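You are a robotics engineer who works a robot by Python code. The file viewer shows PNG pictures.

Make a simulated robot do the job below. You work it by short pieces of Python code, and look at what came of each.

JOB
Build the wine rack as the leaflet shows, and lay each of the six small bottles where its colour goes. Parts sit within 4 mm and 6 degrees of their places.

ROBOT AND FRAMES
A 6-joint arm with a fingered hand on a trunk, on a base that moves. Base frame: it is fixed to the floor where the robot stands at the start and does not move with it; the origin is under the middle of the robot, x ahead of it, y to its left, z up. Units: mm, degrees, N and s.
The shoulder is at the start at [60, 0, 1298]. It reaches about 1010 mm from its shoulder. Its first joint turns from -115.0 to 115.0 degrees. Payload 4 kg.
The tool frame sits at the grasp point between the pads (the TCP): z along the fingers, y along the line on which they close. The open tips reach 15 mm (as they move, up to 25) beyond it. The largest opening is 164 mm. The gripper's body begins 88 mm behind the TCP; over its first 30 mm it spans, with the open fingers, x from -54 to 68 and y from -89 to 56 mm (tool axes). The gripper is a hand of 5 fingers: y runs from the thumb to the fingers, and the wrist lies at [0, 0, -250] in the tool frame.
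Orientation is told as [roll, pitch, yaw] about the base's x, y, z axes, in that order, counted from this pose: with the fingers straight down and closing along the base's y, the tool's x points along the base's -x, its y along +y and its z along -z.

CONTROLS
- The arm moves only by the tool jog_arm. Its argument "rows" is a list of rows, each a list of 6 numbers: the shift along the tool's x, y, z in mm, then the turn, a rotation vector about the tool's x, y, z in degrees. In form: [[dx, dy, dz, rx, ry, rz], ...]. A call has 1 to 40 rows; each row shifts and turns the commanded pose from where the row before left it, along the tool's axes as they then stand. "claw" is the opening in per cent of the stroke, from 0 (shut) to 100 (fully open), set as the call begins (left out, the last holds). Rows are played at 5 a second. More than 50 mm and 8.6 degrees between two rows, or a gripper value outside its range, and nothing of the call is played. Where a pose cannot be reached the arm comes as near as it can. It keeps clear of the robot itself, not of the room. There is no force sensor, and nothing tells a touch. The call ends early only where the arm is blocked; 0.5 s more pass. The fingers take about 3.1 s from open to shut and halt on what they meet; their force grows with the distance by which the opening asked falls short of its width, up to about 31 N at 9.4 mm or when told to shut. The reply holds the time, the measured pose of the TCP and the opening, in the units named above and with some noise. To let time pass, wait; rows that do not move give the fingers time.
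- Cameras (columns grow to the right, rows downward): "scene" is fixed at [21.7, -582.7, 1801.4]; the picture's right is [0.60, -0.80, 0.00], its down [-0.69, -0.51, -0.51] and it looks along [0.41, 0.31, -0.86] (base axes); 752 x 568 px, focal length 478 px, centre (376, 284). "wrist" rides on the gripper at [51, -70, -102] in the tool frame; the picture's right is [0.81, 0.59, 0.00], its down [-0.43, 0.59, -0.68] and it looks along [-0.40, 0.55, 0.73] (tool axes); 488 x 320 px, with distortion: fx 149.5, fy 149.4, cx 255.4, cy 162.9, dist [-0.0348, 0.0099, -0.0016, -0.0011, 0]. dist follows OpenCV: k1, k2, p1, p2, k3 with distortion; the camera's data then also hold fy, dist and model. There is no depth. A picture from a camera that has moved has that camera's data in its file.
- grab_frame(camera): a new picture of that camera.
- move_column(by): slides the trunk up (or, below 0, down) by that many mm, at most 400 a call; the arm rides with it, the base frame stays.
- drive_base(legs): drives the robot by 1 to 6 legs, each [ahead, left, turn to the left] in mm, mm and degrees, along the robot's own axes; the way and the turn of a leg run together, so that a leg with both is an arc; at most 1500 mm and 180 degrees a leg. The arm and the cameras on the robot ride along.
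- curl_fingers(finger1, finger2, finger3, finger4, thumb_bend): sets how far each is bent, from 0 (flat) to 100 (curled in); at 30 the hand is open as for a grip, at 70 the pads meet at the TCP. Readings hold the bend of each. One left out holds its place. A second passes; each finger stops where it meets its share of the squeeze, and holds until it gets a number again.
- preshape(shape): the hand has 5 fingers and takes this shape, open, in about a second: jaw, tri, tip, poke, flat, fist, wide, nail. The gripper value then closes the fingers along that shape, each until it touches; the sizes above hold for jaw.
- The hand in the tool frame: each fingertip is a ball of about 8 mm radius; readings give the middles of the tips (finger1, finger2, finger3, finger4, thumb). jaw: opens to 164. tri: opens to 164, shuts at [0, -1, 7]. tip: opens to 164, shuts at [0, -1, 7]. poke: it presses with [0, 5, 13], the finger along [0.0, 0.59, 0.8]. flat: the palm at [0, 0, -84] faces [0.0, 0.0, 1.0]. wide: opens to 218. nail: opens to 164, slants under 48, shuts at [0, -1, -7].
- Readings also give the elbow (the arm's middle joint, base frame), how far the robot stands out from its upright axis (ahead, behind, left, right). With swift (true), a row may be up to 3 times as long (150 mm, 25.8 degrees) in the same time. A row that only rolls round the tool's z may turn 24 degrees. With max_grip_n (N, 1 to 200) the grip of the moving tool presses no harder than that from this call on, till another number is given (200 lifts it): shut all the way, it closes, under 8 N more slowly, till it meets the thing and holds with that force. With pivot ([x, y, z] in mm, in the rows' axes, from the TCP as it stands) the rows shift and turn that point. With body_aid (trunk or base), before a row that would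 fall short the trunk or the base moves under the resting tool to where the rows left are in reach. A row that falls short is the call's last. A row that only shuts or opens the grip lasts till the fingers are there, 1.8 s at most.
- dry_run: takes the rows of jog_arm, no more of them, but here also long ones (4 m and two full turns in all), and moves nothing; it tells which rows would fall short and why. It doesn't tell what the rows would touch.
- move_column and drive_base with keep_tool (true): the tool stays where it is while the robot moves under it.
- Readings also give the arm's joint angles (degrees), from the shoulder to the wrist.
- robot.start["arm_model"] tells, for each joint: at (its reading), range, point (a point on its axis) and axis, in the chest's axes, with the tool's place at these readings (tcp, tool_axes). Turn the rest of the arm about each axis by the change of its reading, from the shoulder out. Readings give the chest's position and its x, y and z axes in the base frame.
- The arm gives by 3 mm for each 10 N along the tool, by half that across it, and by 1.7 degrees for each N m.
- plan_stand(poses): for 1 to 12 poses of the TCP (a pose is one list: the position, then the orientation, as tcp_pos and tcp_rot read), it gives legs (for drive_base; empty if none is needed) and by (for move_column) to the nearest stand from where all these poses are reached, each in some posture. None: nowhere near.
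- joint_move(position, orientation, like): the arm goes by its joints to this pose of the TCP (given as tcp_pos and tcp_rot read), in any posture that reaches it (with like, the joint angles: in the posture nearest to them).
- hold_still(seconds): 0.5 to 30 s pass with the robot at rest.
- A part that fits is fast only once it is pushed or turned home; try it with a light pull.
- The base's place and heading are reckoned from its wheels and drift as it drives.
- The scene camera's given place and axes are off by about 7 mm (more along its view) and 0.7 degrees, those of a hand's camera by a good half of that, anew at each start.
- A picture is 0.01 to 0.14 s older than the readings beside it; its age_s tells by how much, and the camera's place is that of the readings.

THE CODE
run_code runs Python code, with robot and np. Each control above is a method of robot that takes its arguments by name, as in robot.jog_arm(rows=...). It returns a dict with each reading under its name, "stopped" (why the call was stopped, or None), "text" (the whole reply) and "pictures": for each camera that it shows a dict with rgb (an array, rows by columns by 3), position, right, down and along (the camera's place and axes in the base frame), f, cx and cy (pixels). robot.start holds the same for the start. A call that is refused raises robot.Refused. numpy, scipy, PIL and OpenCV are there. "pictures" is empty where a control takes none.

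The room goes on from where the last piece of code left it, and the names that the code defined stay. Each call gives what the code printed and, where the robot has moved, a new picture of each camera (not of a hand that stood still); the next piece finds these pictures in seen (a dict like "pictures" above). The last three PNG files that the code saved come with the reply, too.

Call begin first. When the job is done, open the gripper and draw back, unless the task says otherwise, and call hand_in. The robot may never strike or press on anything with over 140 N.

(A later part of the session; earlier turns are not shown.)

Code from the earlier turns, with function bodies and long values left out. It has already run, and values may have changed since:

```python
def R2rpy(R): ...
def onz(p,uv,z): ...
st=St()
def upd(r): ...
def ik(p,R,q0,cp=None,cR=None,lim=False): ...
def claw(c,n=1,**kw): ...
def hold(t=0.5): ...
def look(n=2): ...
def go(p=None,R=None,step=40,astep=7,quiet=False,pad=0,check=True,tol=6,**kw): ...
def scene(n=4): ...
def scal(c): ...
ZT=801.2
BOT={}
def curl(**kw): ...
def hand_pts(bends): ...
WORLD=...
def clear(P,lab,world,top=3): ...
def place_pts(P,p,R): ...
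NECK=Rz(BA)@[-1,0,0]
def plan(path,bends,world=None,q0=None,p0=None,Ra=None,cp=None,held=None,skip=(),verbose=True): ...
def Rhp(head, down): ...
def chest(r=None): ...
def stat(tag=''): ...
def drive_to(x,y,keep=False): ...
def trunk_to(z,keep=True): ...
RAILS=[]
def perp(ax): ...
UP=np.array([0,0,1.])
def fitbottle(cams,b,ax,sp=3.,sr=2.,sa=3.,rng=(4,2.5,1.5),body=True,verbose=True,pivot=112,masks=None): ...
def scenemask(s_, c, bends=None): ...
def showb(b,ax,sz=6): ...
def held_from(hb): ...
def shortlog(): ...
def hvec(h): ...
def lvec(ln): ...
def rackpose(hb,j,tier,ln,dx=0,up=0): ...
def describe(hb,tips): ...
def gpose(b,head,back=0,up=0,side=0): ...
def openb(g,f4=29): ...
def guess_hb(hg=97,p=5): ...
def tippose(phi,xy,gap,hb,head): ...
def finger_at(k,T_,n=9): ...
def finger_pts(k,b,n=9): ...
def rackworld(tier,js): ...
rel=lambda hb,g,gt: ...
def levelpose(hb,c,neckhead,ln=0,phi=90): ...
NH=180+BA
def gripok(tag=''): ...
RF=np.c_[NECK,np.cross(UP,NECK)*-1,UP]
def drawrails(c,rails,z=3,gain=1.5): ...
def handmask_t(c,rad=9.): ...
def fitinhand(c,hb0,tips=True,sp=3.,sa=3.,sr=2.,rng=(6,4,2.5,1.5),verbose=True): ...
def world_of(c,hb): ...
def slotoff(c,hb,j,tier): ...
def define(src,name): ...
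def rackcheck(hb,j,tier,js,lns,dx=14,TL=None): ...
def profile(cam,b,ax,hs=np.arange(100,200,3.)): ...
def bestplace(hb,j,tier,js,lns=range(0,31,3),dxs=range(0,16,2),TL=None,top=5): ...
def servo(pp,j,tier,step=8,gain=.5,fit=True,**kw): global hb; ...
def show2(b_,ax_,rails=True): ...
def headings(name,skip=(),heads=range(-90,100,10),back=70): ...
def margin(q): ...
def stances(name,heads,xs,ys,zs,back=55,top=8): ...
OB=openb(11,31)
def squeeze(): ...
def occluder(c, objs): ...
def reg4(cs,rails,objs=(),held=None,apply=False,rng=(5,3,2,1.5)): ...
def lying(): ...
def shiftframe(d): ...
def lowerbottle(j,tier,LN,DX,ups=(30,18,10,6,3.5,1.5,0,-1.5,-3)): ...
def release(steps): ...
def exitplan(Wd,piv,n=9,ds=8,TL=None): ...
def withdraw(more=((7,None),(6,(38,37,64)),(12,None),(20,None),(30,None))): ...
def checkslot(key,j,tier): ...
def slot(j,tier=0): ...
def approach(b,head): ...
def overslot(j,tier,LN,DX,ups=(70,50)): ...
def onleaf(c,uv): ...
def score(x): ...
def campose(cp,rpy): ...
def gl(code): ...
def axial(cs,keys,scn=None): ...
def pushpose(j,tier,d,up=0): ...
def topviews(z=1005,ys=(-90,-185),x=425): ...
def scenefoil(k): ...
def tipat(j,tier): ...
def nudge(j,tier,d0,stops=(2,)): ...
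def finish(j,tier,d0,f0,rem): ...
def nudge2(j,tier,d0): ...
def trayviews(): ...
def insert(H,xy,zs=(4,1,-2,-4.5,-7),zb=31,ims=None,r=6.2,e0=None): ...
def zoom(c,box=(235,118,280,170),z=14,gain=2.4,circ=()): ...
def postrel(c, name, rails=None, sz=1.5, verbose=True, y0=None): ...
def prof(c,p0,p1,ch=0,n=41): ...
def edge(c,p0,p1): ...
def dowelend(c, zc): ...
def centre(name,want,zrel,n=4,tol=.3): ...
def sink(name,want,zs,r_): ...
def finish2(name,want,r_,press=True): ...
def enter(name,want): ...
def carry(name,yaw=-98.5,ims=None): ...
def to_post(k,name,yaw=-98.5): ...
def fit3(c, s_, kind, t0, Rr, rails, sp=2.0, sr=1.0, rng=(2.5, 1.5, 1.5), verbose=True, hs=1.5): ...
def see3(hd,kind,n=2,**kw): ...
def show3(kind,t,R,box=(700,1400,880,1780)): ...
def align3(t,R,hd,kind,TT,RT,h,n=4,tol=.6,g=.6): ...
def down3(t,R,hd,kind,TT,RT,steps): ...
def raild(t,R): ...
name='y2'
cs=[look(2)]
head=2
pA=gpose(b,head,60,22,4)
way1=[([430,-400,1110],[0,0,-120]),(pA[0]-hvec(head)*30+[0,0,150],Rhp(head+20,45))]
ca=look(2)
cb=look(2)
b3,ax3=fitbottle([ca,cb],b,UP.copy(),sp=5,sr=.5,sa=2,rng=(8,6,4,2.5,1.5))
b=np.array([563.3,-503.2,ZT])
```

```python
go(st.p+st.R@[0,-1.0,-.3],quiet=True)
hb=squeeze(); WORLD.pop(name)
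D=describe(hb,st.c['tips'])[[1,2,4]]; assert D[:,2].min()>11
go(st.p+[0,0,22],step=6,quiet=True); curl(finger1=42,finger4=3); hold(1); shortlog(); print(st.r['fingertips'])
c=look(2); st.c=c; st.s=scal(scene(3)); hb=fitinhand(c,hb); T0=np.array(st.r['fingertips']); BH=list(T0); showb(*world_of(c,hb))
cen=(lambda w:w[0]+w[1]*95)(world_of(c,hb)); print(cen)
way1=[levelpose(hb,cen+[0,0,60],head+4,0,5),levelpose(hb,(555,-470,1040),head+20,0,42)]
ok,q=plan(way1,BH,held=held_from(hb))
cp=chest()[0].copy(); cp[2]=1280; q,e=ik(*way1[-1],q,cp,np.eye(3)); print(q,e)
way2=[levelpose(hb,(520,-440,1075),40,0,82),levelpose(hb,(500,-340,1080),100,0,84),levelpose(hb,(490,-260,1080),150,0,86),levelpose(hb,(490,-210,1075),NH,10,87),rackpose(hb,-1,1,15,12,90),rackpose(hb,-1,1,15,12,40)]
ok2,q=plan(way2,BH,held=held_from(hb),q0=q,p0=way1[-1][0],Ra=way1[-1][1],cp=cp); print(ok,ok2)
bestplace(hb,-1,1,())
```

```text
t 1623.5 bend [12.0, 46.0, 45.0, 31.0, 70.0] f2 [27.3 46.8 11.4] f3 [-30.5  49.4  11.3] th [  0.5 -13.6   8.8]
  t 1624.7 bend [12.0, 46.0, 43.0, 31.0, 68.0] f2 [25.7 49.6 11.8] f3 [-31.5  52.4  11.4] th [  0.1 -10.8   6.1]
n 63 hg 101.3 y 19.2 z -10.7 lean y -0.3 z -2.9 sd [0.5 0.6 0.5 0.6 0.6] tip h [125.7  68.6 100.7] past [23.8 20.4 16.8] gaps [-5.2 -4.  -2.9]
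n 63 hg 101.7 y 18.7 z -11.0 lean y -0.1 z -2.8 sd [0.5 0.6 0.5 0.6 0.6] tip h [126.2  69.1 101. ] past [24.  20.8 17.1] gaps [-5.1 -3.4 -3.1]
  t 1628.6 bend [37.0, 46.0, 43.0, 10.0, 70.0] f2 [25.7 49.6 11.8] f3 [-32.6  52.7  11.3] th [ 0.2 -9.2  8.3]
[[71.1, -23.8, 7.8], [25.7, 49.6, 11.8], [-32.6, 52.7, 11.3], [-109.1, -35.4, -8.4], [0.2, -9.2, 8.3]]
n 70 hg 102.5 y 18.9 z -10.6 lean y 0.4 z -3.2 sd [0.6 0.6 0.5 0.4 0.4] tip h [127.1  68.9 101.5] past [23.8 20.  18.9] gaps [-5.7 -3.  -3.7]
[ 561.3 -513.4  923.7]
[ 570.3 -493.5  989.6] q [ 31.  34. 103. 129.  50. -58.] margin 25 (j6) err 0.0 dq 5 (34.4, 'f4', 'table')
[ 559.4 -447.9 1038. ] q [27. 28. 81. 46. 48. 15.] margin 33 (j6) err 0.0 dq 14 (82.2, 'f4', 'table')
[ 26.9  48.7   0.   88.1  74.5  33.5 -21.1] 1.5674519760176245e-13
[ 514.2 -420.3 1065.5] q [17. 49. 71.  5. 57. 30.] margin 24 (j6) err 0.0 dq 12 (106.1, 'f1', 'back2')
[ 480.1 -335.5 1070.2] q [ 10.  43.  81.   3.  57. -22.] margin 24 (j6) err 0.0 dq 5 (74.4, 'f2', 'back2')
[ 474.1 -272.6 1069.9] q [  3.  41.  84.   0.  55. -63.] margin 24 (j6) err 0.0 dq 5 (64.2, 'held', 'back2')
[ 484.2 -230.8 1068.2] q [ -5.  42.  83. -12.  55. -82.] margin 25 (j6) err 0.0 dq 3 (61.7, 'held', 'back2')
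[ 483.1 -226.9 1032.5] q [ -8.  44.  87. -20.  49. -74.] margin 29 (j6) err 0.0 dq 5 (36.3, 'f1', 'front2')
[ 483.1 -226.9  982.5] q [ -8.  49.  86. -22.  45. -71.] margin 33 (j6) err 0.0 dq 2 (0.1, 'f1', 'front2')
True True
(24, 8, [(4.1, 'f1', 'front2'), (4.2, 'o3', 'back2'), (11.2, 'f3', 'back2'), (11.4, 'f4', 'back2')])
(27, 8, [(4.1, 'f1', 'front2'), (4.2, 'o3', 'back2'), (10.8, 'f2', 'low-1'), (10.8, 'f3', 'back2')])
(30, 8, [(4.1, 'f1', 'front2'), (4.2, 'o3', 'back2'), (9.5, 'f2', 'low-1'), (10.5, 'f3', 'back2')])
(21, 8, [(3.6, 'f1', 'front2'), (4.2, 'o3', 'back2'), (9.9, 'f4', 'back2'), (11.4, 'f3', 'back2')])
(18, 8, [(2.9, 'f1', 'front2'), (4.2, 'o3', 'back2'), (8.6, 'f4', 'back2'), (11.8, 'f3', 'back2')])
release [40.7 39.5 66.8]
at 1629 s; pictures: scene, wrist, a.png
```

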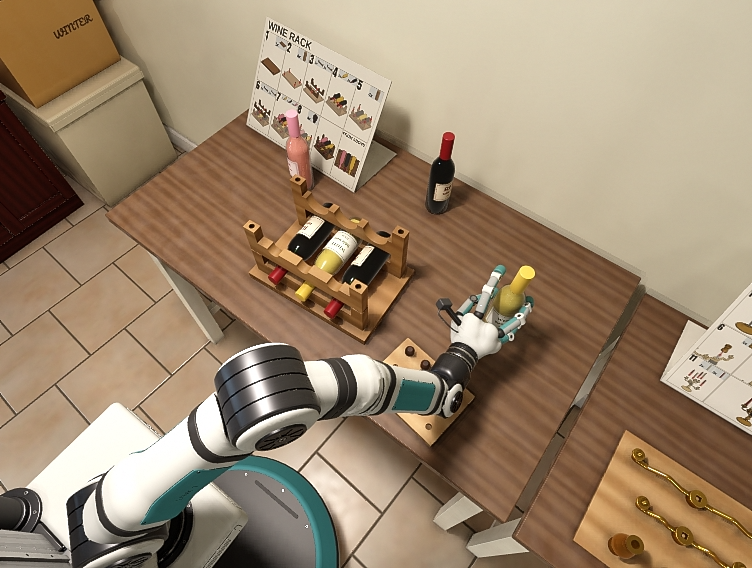

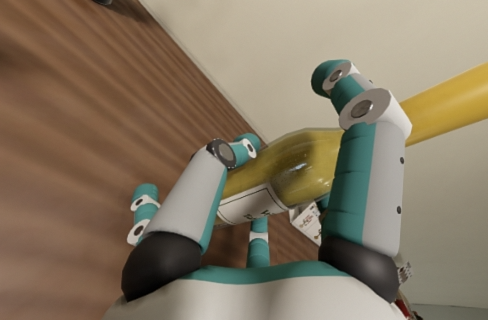

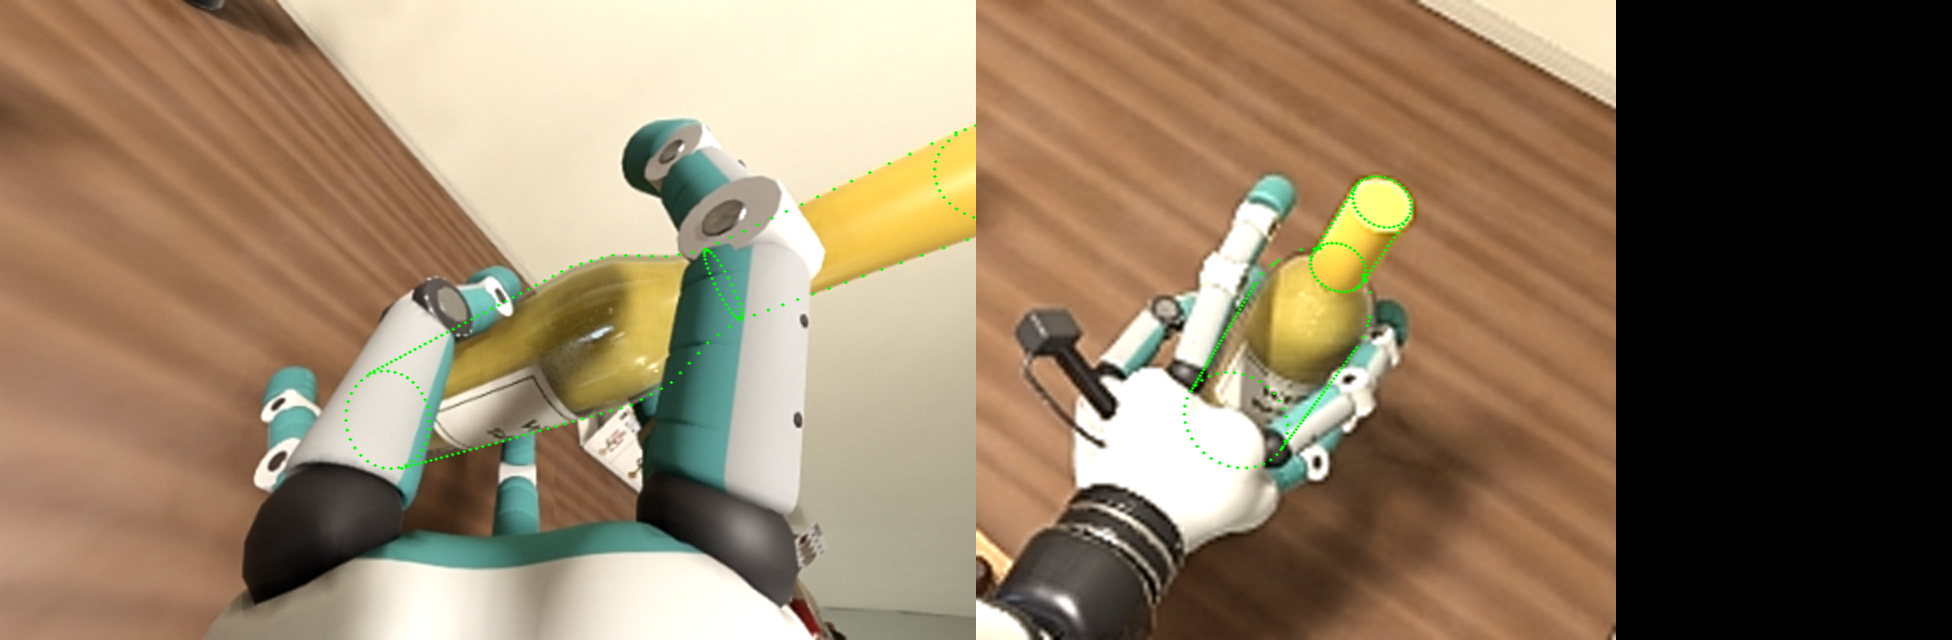

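```python
hb=(hb[0]+hb[1]*2.8,hb[1])
go(*way1[0],step=12,astep=3,quiet=True); gripok(); go(*way1[1],step=10,astep=3,quiet=True); gripok()
trunk_to(1280); gripok()
ok,q=plan(way2[:4],BH,held=held_from(hb),verbose=False); assert ok
go(*way2[0],step=10,astep=3,quiet=True); gripok()
for w_ in way2[1:4]: go(*w_,step=15,astep=5,quiet=True); gripok()
c=look(2); st.c=c; h=fitinhand(c,hb); print(st.r['bend'],c['tips'])
def descents(hb,j,tier,js,lns=range(0,34,3),dxs=range(4,16,2),top=6):
    TL=np.array(st.r['fingertips']); Wd=rackworld(tier,js); Wd.update({'low%d'%i:('bottle',slot(i,0),NECK) for i in (-1,0,1)})
    r2,r3,rt=rel(hb,1.5,.5); P0,lab0=hand_pts(TL); ex=[(n,finger_pts(k,x)) for n,k,x in (('o2',1,r2),('o3',2,r3),('oth',4,rt))]
    P=np.concatenate([P0]+[e[1] for e in ex]); lab=np.r_[lab0,sum([[n]*len(e) for n,e in ex],[])]; L=[]
    for ln in lns:
        for dx in dxs:
            p,R=rackpose(hb,j,tier,ln,dx); cl=[a+(0,) for a in clear(place_pts(P,p,R),lab,Wd,3)]
            for up in (10,20,30,45): cl+=[a+(up,) for a in clear(place_pts(P0,p+UP*up,R),lab0,Wd,1)]
            for bk in (10,25,45): cl+=[a+(-bk,) for a in clear(place_pts(P,p-R[:,2]*bk,R),lab,Wd,1)]
            cl.sort(); L.append((cl[0][0],ln,dx,cl[:4]))
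    L.sort(key=lambda x:-x[0])
    for l in L[:top]: print(l[1:])
    print('release',np.round([r2,r3,rt],1)); return L
L=descents(hb,-1,1,()); st.s=scal(scene(3)); show2(*world_of(c,hb))
```

```text
tips moved 0.0
 tips moved 0.5
chest [-194.8 -243.9 1277.3] tool moved [0.7 1.2 1.2]
 tips moved 0.5
 tips moved 1.3
 tips moved 1.7
 tips moved 1.7
 tips moved 1.7
n 60 hg 102.5 y 16.4 z -12.6 lean y -0.3 z -3.6 sd [0.7 0.6 0.4 0.4 0.4] tip h [127.7  70.  101.6] past [26.6 21.7 20.9] gaps [-3.4 -0.7 -5.2]
[37.0, 46.0, 43.0, 10.0, 70.0] [[  71.1  -23.8    7.8]
 [  27.    49.2   12.3]
 [ -30.9   52.6   11.1]
 [-109.1  -35.4   -8.4]
 [   0.2   -9.2    8.3]]
(18, 10, [(3.5, 'f1', 'front2', 0), (3.5, 'o3', 'back2', 0), (3.6, 'f1', 'front2', -25), (3.7, 'f1', 'front2', 10)])
(21, 10, [(3.5, 'o3', 'back2', 0), (3.7, 'f1', 'front2', -25), (4.0, 'o3', 'back2', -10), (4.3, 'f1', 'front2', 0)])
(24, 10, [(3.5, 'o3', 'back2', 0), (3.8, 'f1', 'front2', -25), (4.0, 'o3', 'back2', -10), (4.9, 'f1', 'front2', 0)])
(27, 10, [(3.5, 'o3', 'back2', 0), (4.0, 'o3', 'back2', -10), (4.1, 'f1', 'front2', -25), (4.9, 'f1', 'front2', 0)])
(30, 10, [(3.5, 'o3', 'back2', 0), (4.0, 'o3', 'back2', -10), (4.6, 'f1', 'front2', -25), (4.9, 'f1', 'front2', 0)])
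(33, 10, [(3.1, 'o3', 'back2', 0), (4.0, 'o3', 'back2', -10), (4.8, 'o3', 'back2', -25), (4.9, 'f1', 'front2', 0)])
release [40.2 39.6 66.8]
at 1652 s; pictures: scene, wrist, a.png
```

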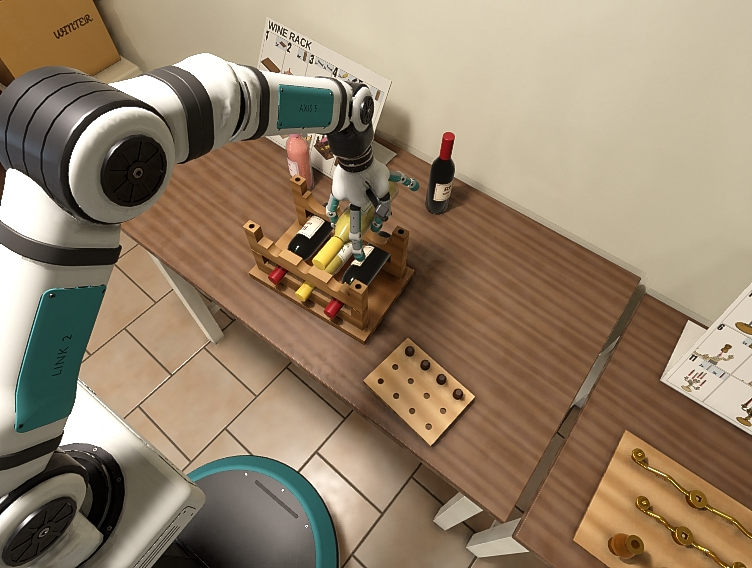

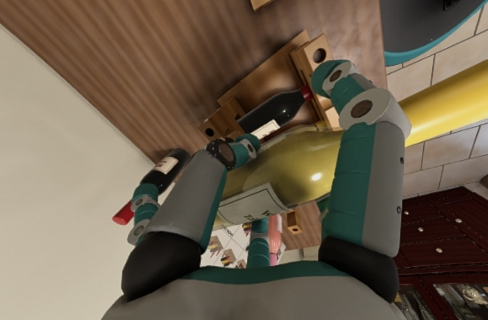

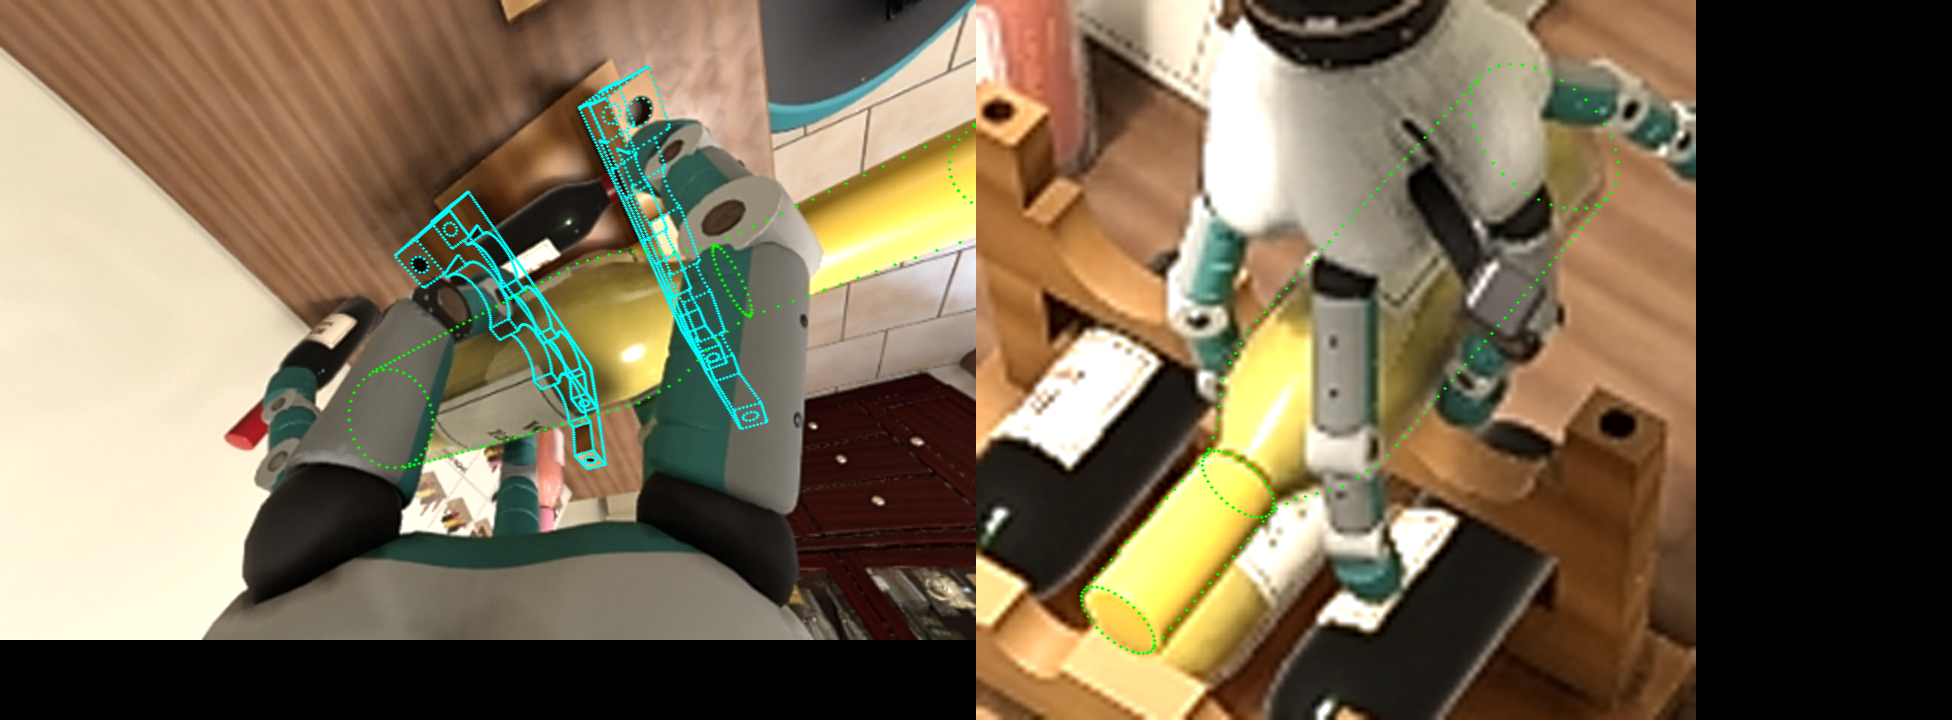

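```python
LN,DX=20,10; j,tier=-1,1
pp=rackpose(hb,j,tier,LN,DX,90); ok,_=plan([pp,rackpose(hb,j,tier,LN,DX,50),rackpose(hb,j,tier,LN,DX,3)],BH,held=held_from(hb)); 
go(*pp,step=15,astep=4,quiet=True); gripok()
Y,h=overslot(j,tier,LN,DX)
bw,aw=world_of(st.c,hb); b2,a2=fitbottle([st.c,st.s],bw,aw,sp=2,sr=1,sa=3,masks={1:scenemask(st.s,st.c)}); print((b2-bw)@RF,(a2-aw)@RF*100)
```

```text
[ 487.9 -227.  1034.3] q [ -9.  45.  85. -26.  52. -69.] margin 28 (j6) err 0.0 dq 7 (39.2, 'held', 'back2')
[ 487.9 -227.   994.3] q [ -9.  49.  85. -27.  48. -67.] margin 31 (j6) err 0.0 dq 2 (7.2, 'f1', 'front2')
[ 487.9 -227.   947.3] q [ -9.  54.  83. -29.  45. -64.] margin 34 (j6) err 0.0 dq 3 (-4.5, 'held', 'front2')
 tips moved 1.7
cmd-meas [-0.2 -1.1  1.2] [0.2 0.  0.1] tips [  71.1  -23.8    7.8   27.    49.2   12.3  -30.9   52.6   11.1 -109.1  -35.4   -8.4    0.2   -9.2    8.3]
  neckward 9.2 | at back rail left,up [-2.4 69.7] | at front rail [-1.3 69.4]
cmd-meas [ 0.1 -1.9  1.2] [0.1 0.1 0.2] tips [  71.1  -23.8    7.8   27.    49.2   12.3  -30.9   52.6   11.1 -109.1  -35.4   -8.4    0.2   -9.2    8.3]
  neckward 9.9 | at back rail left,up [-0.5 49.9] | at front rail [ 0.3 49.6]
drift [0.75, -1.08, -0.24, 0.09] sd [0.09, 0.11, 0.18, 0.03] n [28, 121, 80, 195] rms 0.43
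drift [-0.22, -0.36, -0.67, 0.18] sd [0.08, 0.1, 0.13, 0.03] n [14, 107, 113, 201] rms 0.49
drift [-0.37, -0.27, -0.41, 0.03] sd [0.06, 0.08, 0.1, 0.02] n [29, 79, 143, 191] rms 0.52
n 65 hg 100.8 y 19.1 z -11.6 lean y -1.0 z -3.7 sd [0.6 0.6 0.4 0.5 0.4] tip h [125.7  68.  100.3] past [25.5 20.6 19.9] gaps [-5.1 -4.1 -3.4]
n [32, 77] moved [-1.5 -0.1  1.2] tilt [ 0.1 -1.   0.8] sd [0.76, 0.41, 0.49, 0.48, 0.29]
[ 1.6  1.9 -0.5] [-0.  -1.7  1.5]
at 1656 s; pictures: scene, wrist, a.png
```

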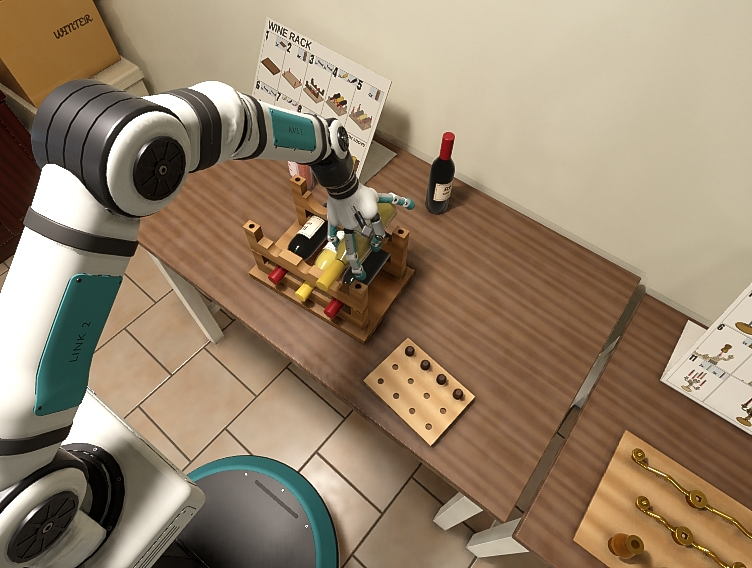

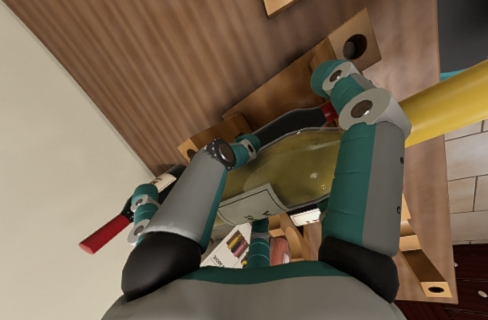

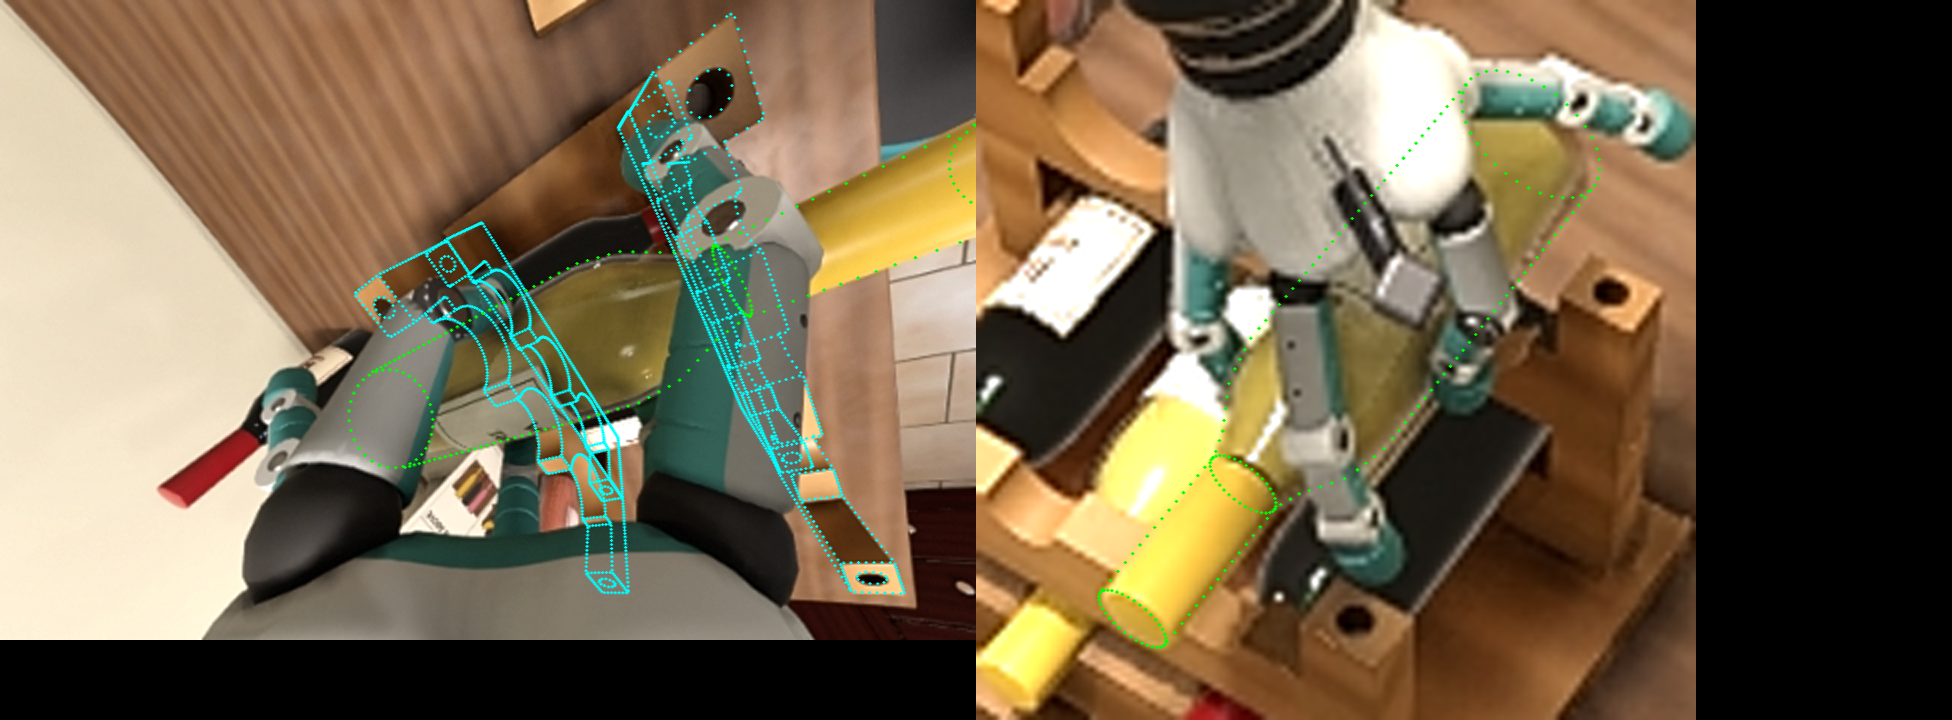

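```python
hb=(h[0]+h[1]*1.0,h[1]); T0=np.array(st.r['fingertips'])
lowerbottle(j,tier,LN,DX,ups=(30,18,9,5,2.5,.5,-1.5,-3))
```

```text
cmd-meas [-1.1 -0.9  1.7] [ 0.2 -0.3 -0.3] tips [  71.1  -23.8    7.8   27.    49.2   12.3  -30.9   52.6   11.1 -109.1  -35.4   -8.4    0.2   -9.2    8.3]
  neckward 9.0 | at back rail left,up [-0.8 29.1] | at front rail [-1.7 29.9]
 tips moved 0.0
cmd-meas [-0.7 -1.9  1.2] [ 0.3 -0.1  0.1] tips [  69.6  -23.2    8.1   27.    49.2   12.3  -30.9   52.6   11.1 -109.1  -35.4   -8.4    0.2   -9.2    8.3]
  neckward 9.5 | at back rail left,up [ 0.1 18.1] | at front rail [ 0.7 18.2]
 tips moved 0.0
cmd-meas [ 0.3 -1.4  1.6] [ 0.3 -0.2  0.2] tips [  69.6  -23.2    8.1   27.    49.2   12.3  -30.9   52.6   11.1 -109.1  -35.4   -8.4    0.2   -9.2    8.3]
  neckward 10.7 | at back rail left,up [-0.4  8.5] | at front rail [0.2 8.8]
 tips moved 0.0
cmd-meas [ 0.7 -1.3  1.8] [ 0.1  0.2 -0.1] tips [  69.6  -23.2    8.1   27.    49.2   12.3  -30.9   52.6   11.1 -109.1  -35.4   -8.4    0.1   -9.1    7.1]
  neckward 11.0 | at back rail left,up [0.  5.1] | at front rail [-0.5  4. ]
 tips moved 1.2
cmd-meas [-0.1 -1.7  0.9] [ 0.1  0.2 -0.2] tips [  69.6  -23.2    8.1   27.    49.2   12.3  -30.9   52.6   11.1 -109.1  -35.4   -8.4    0.1   -9.1    7.1]
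  neckward 10.2 | at back rail left,up [0.4 3.5] | at front rail [-0.2  2.4]
 tips moved 1.2
cmd-meas [ 0.2 -0.7  0.5] [ 0.   0.3 -0.1] tips [  69.6  -23.2    8.1   27.    49.2   12.3  -30.9   52.6   11.1 -109.1  -35.4   -8.4    0.1   -9.1    7.1]
  neckward 10.6 | at back rail left,up [-0.7  2. ] | at front rail [-1.2  0.6]
 tips moved 1.2
cmd-meas [ 0.4 -2.9  0.4] [-0.1  0.4 -0.2] tips [  69.6  -23.2    8.1   27.6   46.2   12.1  -29.8   49.7   10.4 -109.1  -35.4   -8.4    0.6  -12.2    7.2]
  neckward 10.6 | at back rail left,up [1.7 0.2] | at front rail [ 0.8 -1.3]
 tips moved 3.0
cmd-meas [ 0.2 -1.4 -1. ] [-0.1  0.2 -0.1] tips [  68.9  -22.9    8.2   26.5   47.1   12.5  -30.    51.7   10.9 -109.1  -35.4   -8.4    0.2  -10.2    5.4]
  neckward 10.5 | at back rail left,up [-0.  -0.1] | at front rail [-0.5 -1.1]
 tips moved 2.9
touch at -3
[(3.8, 'f1', 'front2'), (7.7, 'f4', 'back2'), (11.9, 'f2', 'L-1'), (11.9, 'f3', 'back2'), (17.5, 'f3', 'L-1'), (30.3, 'f1', 'front1')]
at 1667 s; pictures: scene, wrist, a.png
```

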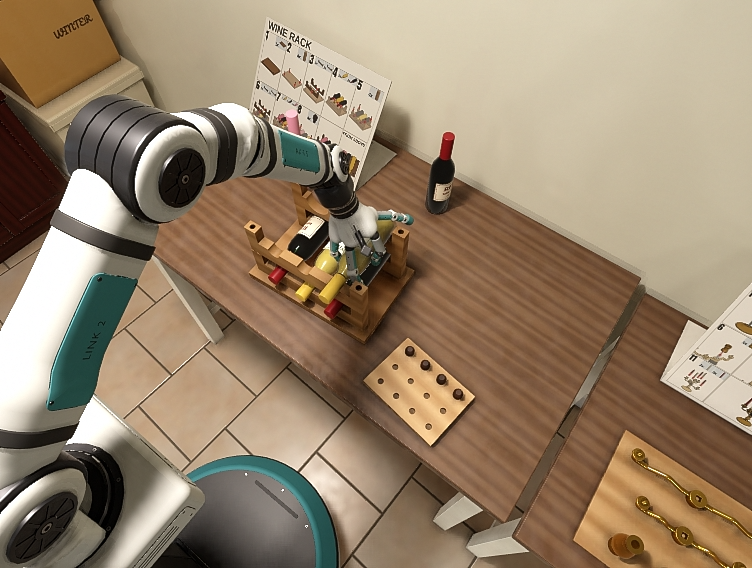

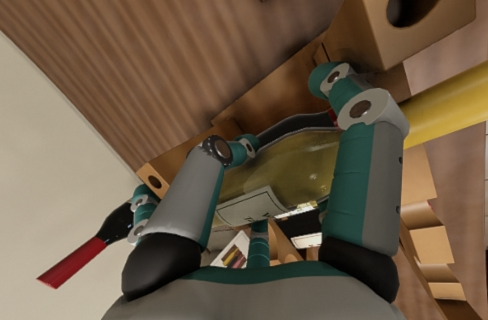

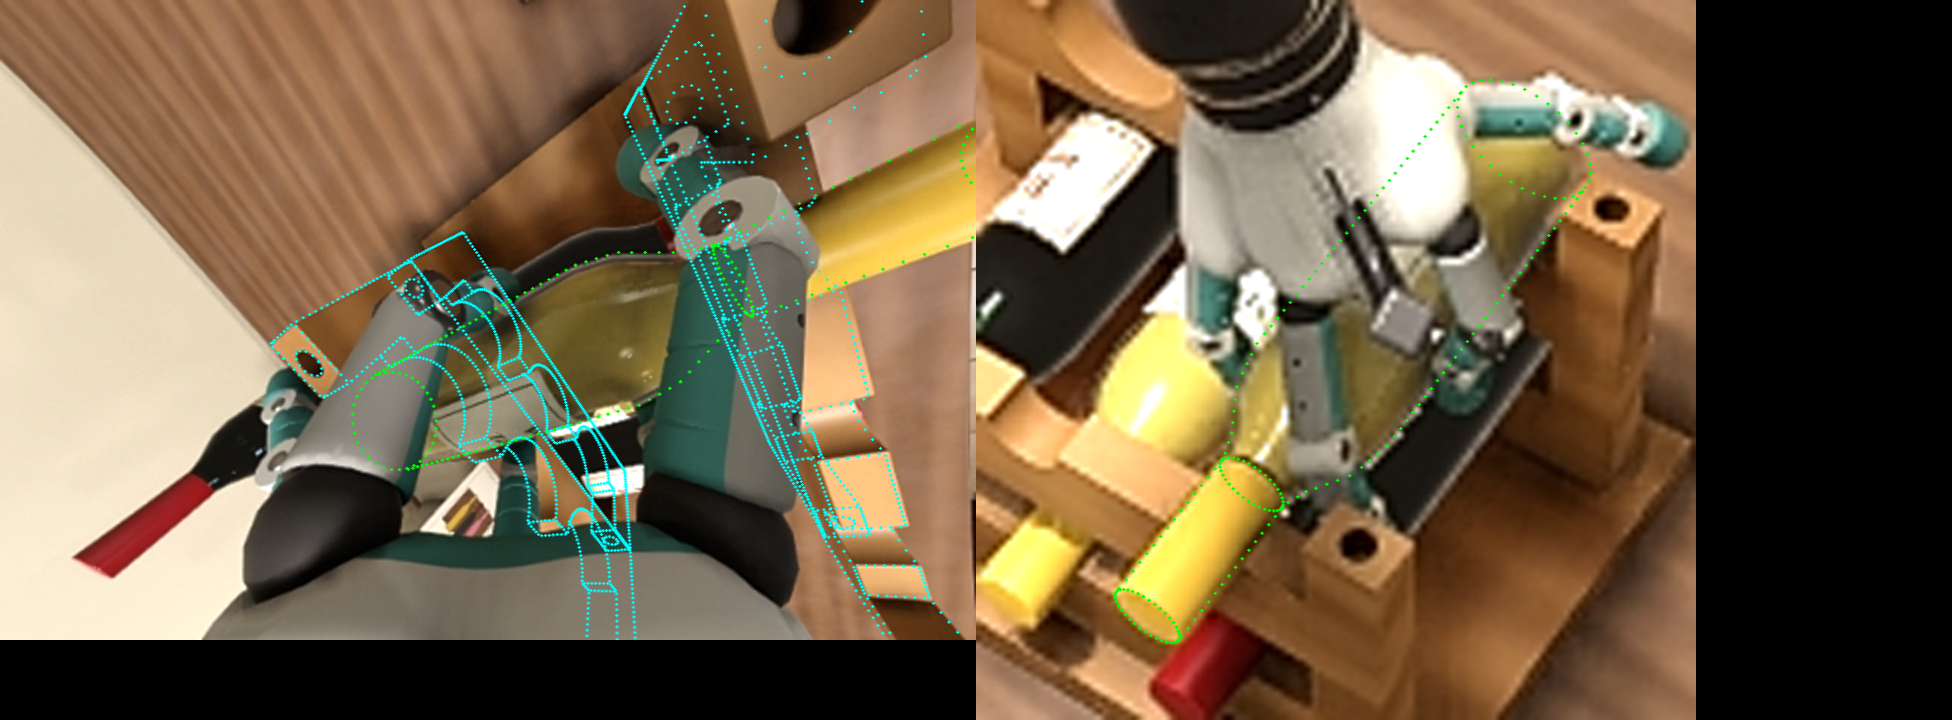

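```python
go(st.p+[0,0,1.5],quiet=True); bseat,aseat=world_of(st.c,hb)
release([(43,42,68),(39,38.5,65)])
def seatcheck(key,j,tier):
    WORLD[key]=('bottle',slot(j,tier)+NECK*((bseat-slot(j,tier))@NECK),NECK.copy())
    Wd={k:v for k,v in WORLD.items() if k[0] in 'bfLU'}
    P,lab=hand_pts(np.array(st.r['fingertips'])); z=st.c['tR'][:,2]
    for d in (0,7,13,25,45,75): print(d,clear(place_pts(P,st.c['tp']-z*d,st.c['tR']),lab,Wd,5))
seatcheck('U-1',-1,1)
```

```text
t 1669.0 bend [39.0, 42.0, 40.0, 10.0, 67.0] f2 [36.1 52.7  9.5] f3 [-39.1  56.1   8.6] th [  0.2 -12.3   6.6]
  t 1670.3 bend [39.0, 39.0, 40.0, 10.0, 65.0] f2 [41.8 57.8  5.5] f3 [-44.   56.    5.4] th [  0.2 -18.    5.7]
cmd-meas [ 0.  -0.3  0.4] [[67.0, -21.5, 7.4], [41.8, 57.8, 5.5], [-43.3, 61.8, 8.1], [-109.1, -35.4, -8.4], [0.2, -18.0, 5.7]]
0 [(0.8, 'f3', 'back2'), (2.3, 'f3', 'U-1'), (3.0, 'f2', 'U-1'), (3.4, 'f1', 'front2'), (4.9, 'th', 'U-1')]
7 [(1.3, 'f3', 'back2'), (2.5, 'th', 'U-1'), (2.8, 'f2', 'U-1'), (2.8, 'f3', 'U-1'), (4.7, 'f1', 'front2')]
13 [(1.2, 'th', 'U-1'), (1.7, 'f3', 'back2'), (2.5, 'f2', 'U-1'), (3.2, 'f3', 'U-1'), (5.8, 'f1', 'front2')]
25 [(1.6, 'th', 'U-1'), (2.5, 'f2', 'U-1'), (2.5, 'f3', 'back2'), (4.3, 'f3', 'U-1'), (6.5, 'f1', 'front2')]
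45 [(7.9, 'f1', 'front2'), (9.4, 'f2', 'U-1'), (9.4, 'th', 'U-1'), (9.7, 'f3', 'back2'), (12.1, 'f3', 'U-1')]
75 [(25.5, 'f1', 'front2'), (30.4, 'f2', 'U-1'), (31.1, 'th', 'U-1'), (33.3, 'f3', 'U-1'), (35.4, 'f3', 'back2')]
at 1671 s; pictures: scene, wrist
```

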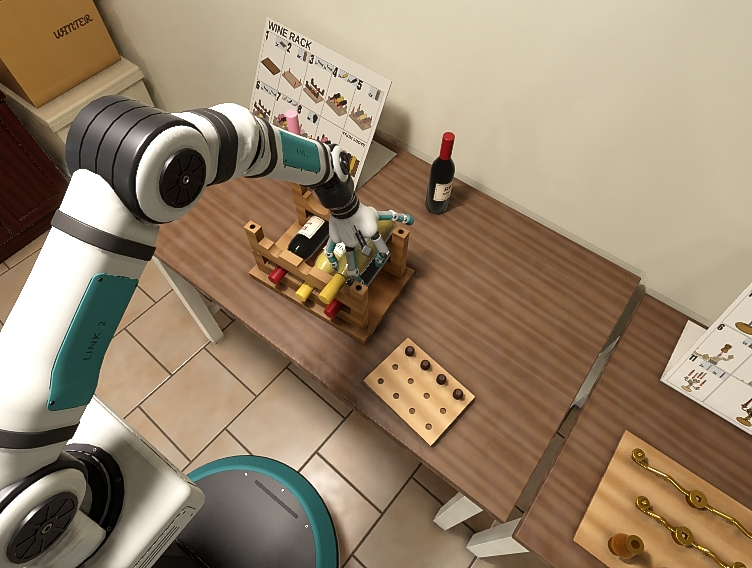

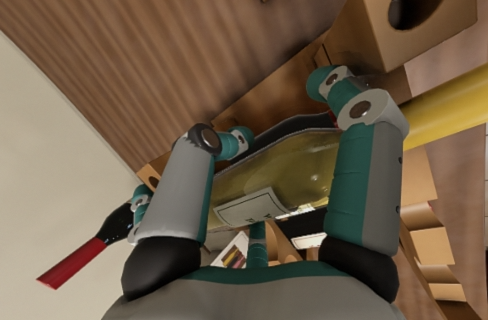

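```python
go(st.p+NECK*1.0,quiet=True); curl(thumb_bend=63)
withdraw(((6,None),(6,(38,37.5,62)),(12,None),(20,None),(30,None)))
b_,a_=checkslot('U-1',-1,1); WORLD['U-1']=('bottle',slot(-1,1)+NECK*((b_-slot(-1,1))@NECK),NECK.copy()); show2(b_,a_)
```

```text
6 tips moved [0. 0. 0. 0. 0.] cmd-meas [-0.5 -2.4  1.1]
6 tips moved [0. 0. 0. 0. 0.] cmd-meas [ 0.5 -1.7  1.9]
12 tips moved [0. 0. 0. 0. 0.] cmd-meas [0.3 0.7 2.2]
20 tips moved [0. 0. 0. 0. 0.] cmd-meas [ 0.3 -2.   0.5]
30 tips moved [0. 0. 0. 0. 0.] cmd-meas [ 0.9 -3.3  0.9]
n [56, 95] moved [ 1.1 -0.2 -1.2] tilt [ 0.  0. -1.] sd [0.63, 0.64, 0.19, 0.36, 0.36]
U-1 neckward 9.5 back [-0.3  0.2] front [-0.2 -2.6]
at 1680 s; pictures: scene, wrist, a.png
```

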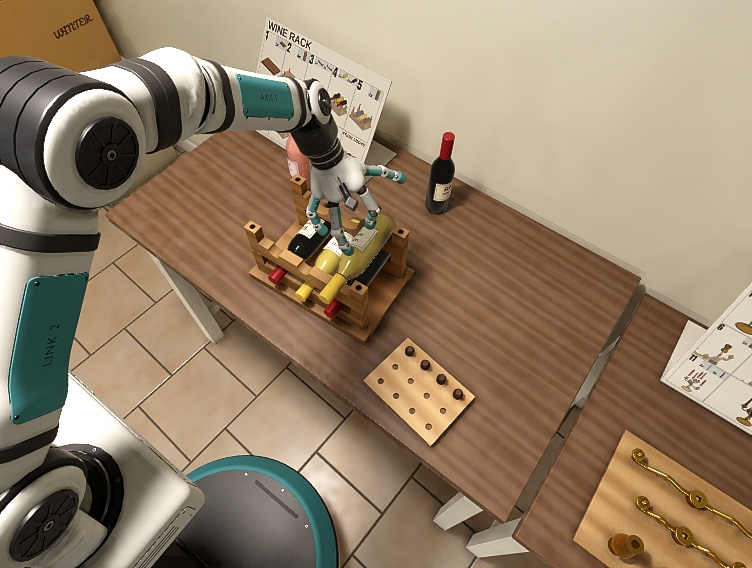

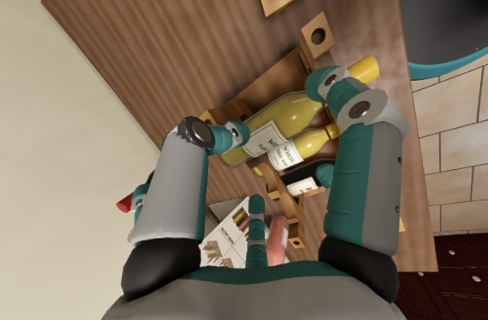

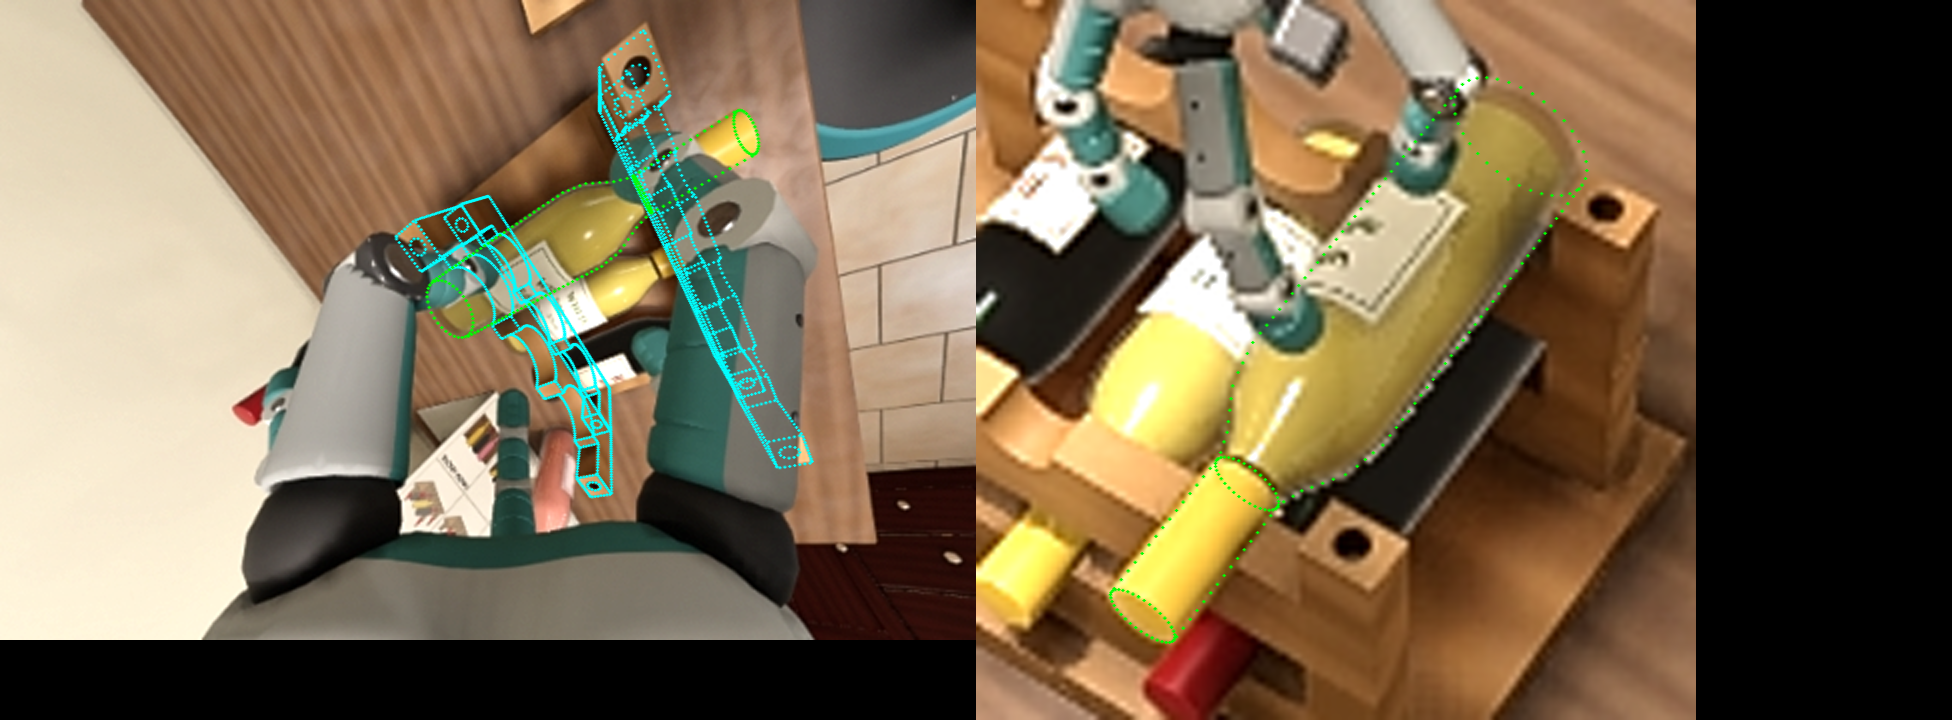

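```python
s_=st.s
best=min(((np.linalg.norm((onz(s_,(205,492),z+256)-onz(s_,(248,520),z))[:2]),z) for z in range(600,1100,2))); z=best[1]; print(best,onz(s_,(248,520),z),onz(s_,(113,403),z),chest()[0])
name='red2'; b=np.array([803.5,-214,ZT]); BOT[name]=b; WORLD[name]=('bottle',b,UP.copy())
print({h:v for h,v in headings(name,heads=range(30,80,5)).items()})
L=stances(name,(40,45,50,55),(-100,-60,-20),(-400,-470,-540),(1020,1060),top=16)
```

```text
(np.float64(8.89297917525292), 922) [ -33.9 -368.8  922. ] [-40.  -36.5 922. ] [-195.7 -240.6 1277.2]
{30: (-2.4, 'wrist', 'back2'), 35: (18.6, 'cam', 'back2'), 40: (28.7, 'cam', 'back2'), 45: (36.3, 'cam', 'back2'), 50: (44.4, 'cam', 'back2'), 55: (49.4, 'f2', 'wall'), 60: (48.5, 'f2', 'wall'), 65: (47.9, 'f2', 'wall'), 70: (47.6, 'f2', 'wall'), 75: (47.5, 'f3', 'wall')}
(np.float64(32.7), 6, 40, -100, -540, 1020, [-15.0, 64.0, 65.0, -38.0, -43.0, 122.0])
(np.float64(30.6), 6, 45, -100, -540, 1020, [-13.0, 66.0, 61.0, -48.0, -45.0, 129.0])
(np.float64(30.5), 6, 40, -100, -540, 1060, [-15.0, 69.0, 62.0, -37.0, -44.0, 120.0])
(np.float64(29.0), 6, 40, -60, -540, 1020, [-16.0, 59.0, 76.0, -34.0, -47.0, 116.0])
(np.float64(28.7), 6, 45, -100, -540, 1060, [-13.0, 71.0, 59.0, -46.0, -46.0, 127.0])
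(np.float64(28.6), 6, 40, -100, -470, 1020, [-9.0, 62.0, 69.0, -44.0, -47.0, 124.0])
(np.float64(28.0), 6, 50, -100, -540, 1020, [-12.0, 68.0, 57.0, 124.0, 48.0, -44.0])
(np.float64(27.3), 6, 45, -60, -540, 1020, [-14.0, 60.0, 74.0, -43.0, -49.0, 122.0])
(np.float64(26.6), 6, 40, -100, -470, 1060, [-9.0, 67.0, 67.0, -43.0, -49.0, 122.0])
(np.float64(26.5), 6, 40, -60, -540, 1060, [-16.0, 63.0, 74.0, -33.0, -49.0, 114.0])
(np.float64(26.5), 6, 50, -100, -540, 1060, [-12.0, 73.0, 54.0, -55.0, -49.0, 134.0])
(np.float64(26.3), 6, 45, -100, -470, 1020, [-8.0, 64.0, 66.0, 128.0, 50.0, -49.0])
(np.float64(25.6), 6, 40, -20, -540, 1020, [-17.0, 54.0, 86.0, -30.0, -51.0, 112.0])
(np.float64(25.2), 6, 40, -60, -470, 1020, [-10.0, 57.0, 81.0, -40.0, -51.0, 119.0])
(np.float64(25.1), 6, 45, -60, -540, 1060, [-14.0, 65.0, 71.0, -41.0, -51.0, 120.0])
(np.float64(25.1), 6, 50, -60, -540, 1020, [-13.0, 62.0, 70.0, 129.0, 51.0, -52.0])
at 1680 s; pictures: none, as the robot has not moved
```

```python
ok,_=plan([([460,-150,1110],[0,0,-50])],np.array(st.r['fingertips'])); assert ok
go([460,-150,1110],[0,0,-50],quiet=True); upd(robot.preshape(shape='jaw')); claw(3,2,max_grip_n=200); hold(1.5)
drive_to(-100,-470)
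cs=topviews(z=1085,ys=(-185,-90),x=440); reg4(cs,RAILS,lying(),rng=(7,5,3,2,1.5),apply=True)
cs=[look(2)]; reg4(cs,RAILS,lying(),rng=(3,2,1.5)); stat()
head=47; pA=gpose(b,head,60,22,4); print(pA[0],R2rpy(pA[1]))
way=[([600,-330,1120],[0,0,-90]),(pA[0]-hvec(head)*30+[0,0,150],Rhp(head+20,45))]
ok,q=plan(way,OB); cp=chest()[0].copy(); cp[2]=1020; q,e=ik(*way[-1],q,cp,np.eye(3)); print(q)
ok2,q=plan([(pA[0]-hvec(head)*10+[0,0,90],Rhp(head+8,20)),(pA[0]+[0,0,50],pA[1]),pA,gpose(b,head,22,4,4),gpose(b,head),gpose(b,head,0,30)],OB,q0=q,p0=way[-1][0],Ra=way[-1][1],cp=cp); print(ok,ok2)
```

```text
[ 460. -150. 1110.] q [ -8.  36.  86.   0.  58. -32.] margin 22 (j6) err 0.0 dq 4 (75.8, 'f1', 'front2')
base (array([-100.1, -474.2]), np.float64(0.6574610977047612)) tool [ 555.3 -375.3 1108.9] [ -0.1  -0.1 -49.4]
drift [1.64, 1.25, -0.83, 0.29] sd [0.04, 0.07, 0.12, 0.02] n [204, 104, 433, 142, 142, 104, 436, 78] rms 0.57
drift [0.25, 0.98, 0.26, 0.09] sd [0.04, 0.09, 0.15, 0.02] n [160, 95, 438, 53] rms 0.46
 t 1695.2 pos [ 441.   -89.3 1082.4] rot [  0.1   0.  -49.7] err [-0.5 -0.4 -1.7] [ 0.1 -0.1  0.1] grip 4.7 q [-37.8, 39.2, 0.0, 84.4, 0.0, 56.1, -1.6] 
[ 757.2 -244.6  921.4] [ -45.    85.8 -178. ]
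[ 600. -330. 1120.] q [-11.  43.  73.   0.  64.  12.] margin 17 (j6) err 0.0 dq 2 (95.7, 'f4', 'U-1')
[ 736.7 -266.6 1071.4] q [-2. 62. 57. 54. 52. -5.] margin 18 (j6) err 0.0 dq 7 (53.3, 'f2', 'red2')
[-3.3 50.9  0.  39.6 42.  71.4 19. ]
[ 750.4 -251.9 1011.4] q [ -2.  44.  73.  87.  49. -19.] margin 17 (j6) err 0.0 dq 11 (31.5, 'f2', 'red2')
[ 757.2 -244.6  971.4] q [ -4.  49.  82. 123.  54. -48.] margin 27 (j6) err 0.0 dq 10 (29.2, 'f3', 'red2')
[ 757.2 -244.6  921.4] q [ -4.  54.  81. 125.  57. -52.] margin 24 (j6) err 0.0 dq 2 (28.8, 'f2', 'red2')
[ 783.1 -216.8  903.4] q [ -6.  60.  72. 126.  54. -50.] margin 26 (j6) err 0.0 dq 5 (6.9, 'f2', 'red2')
[ 801.  -203.5  899.4] q [ -7.  64.  66. 125.  51. -48.] margin 29 (j6) err 0.0 dq 3 (2.0, 'f4', 'red2')
[ 801.  -203.5  929.4] q [ -7.  61.  67. 124.  50. -46.] margin 30 (j6) err 0.0 dq 2 (2.0, 'f4', 'red2')
True True
at 1695 s; pictures: scene, wrist
```

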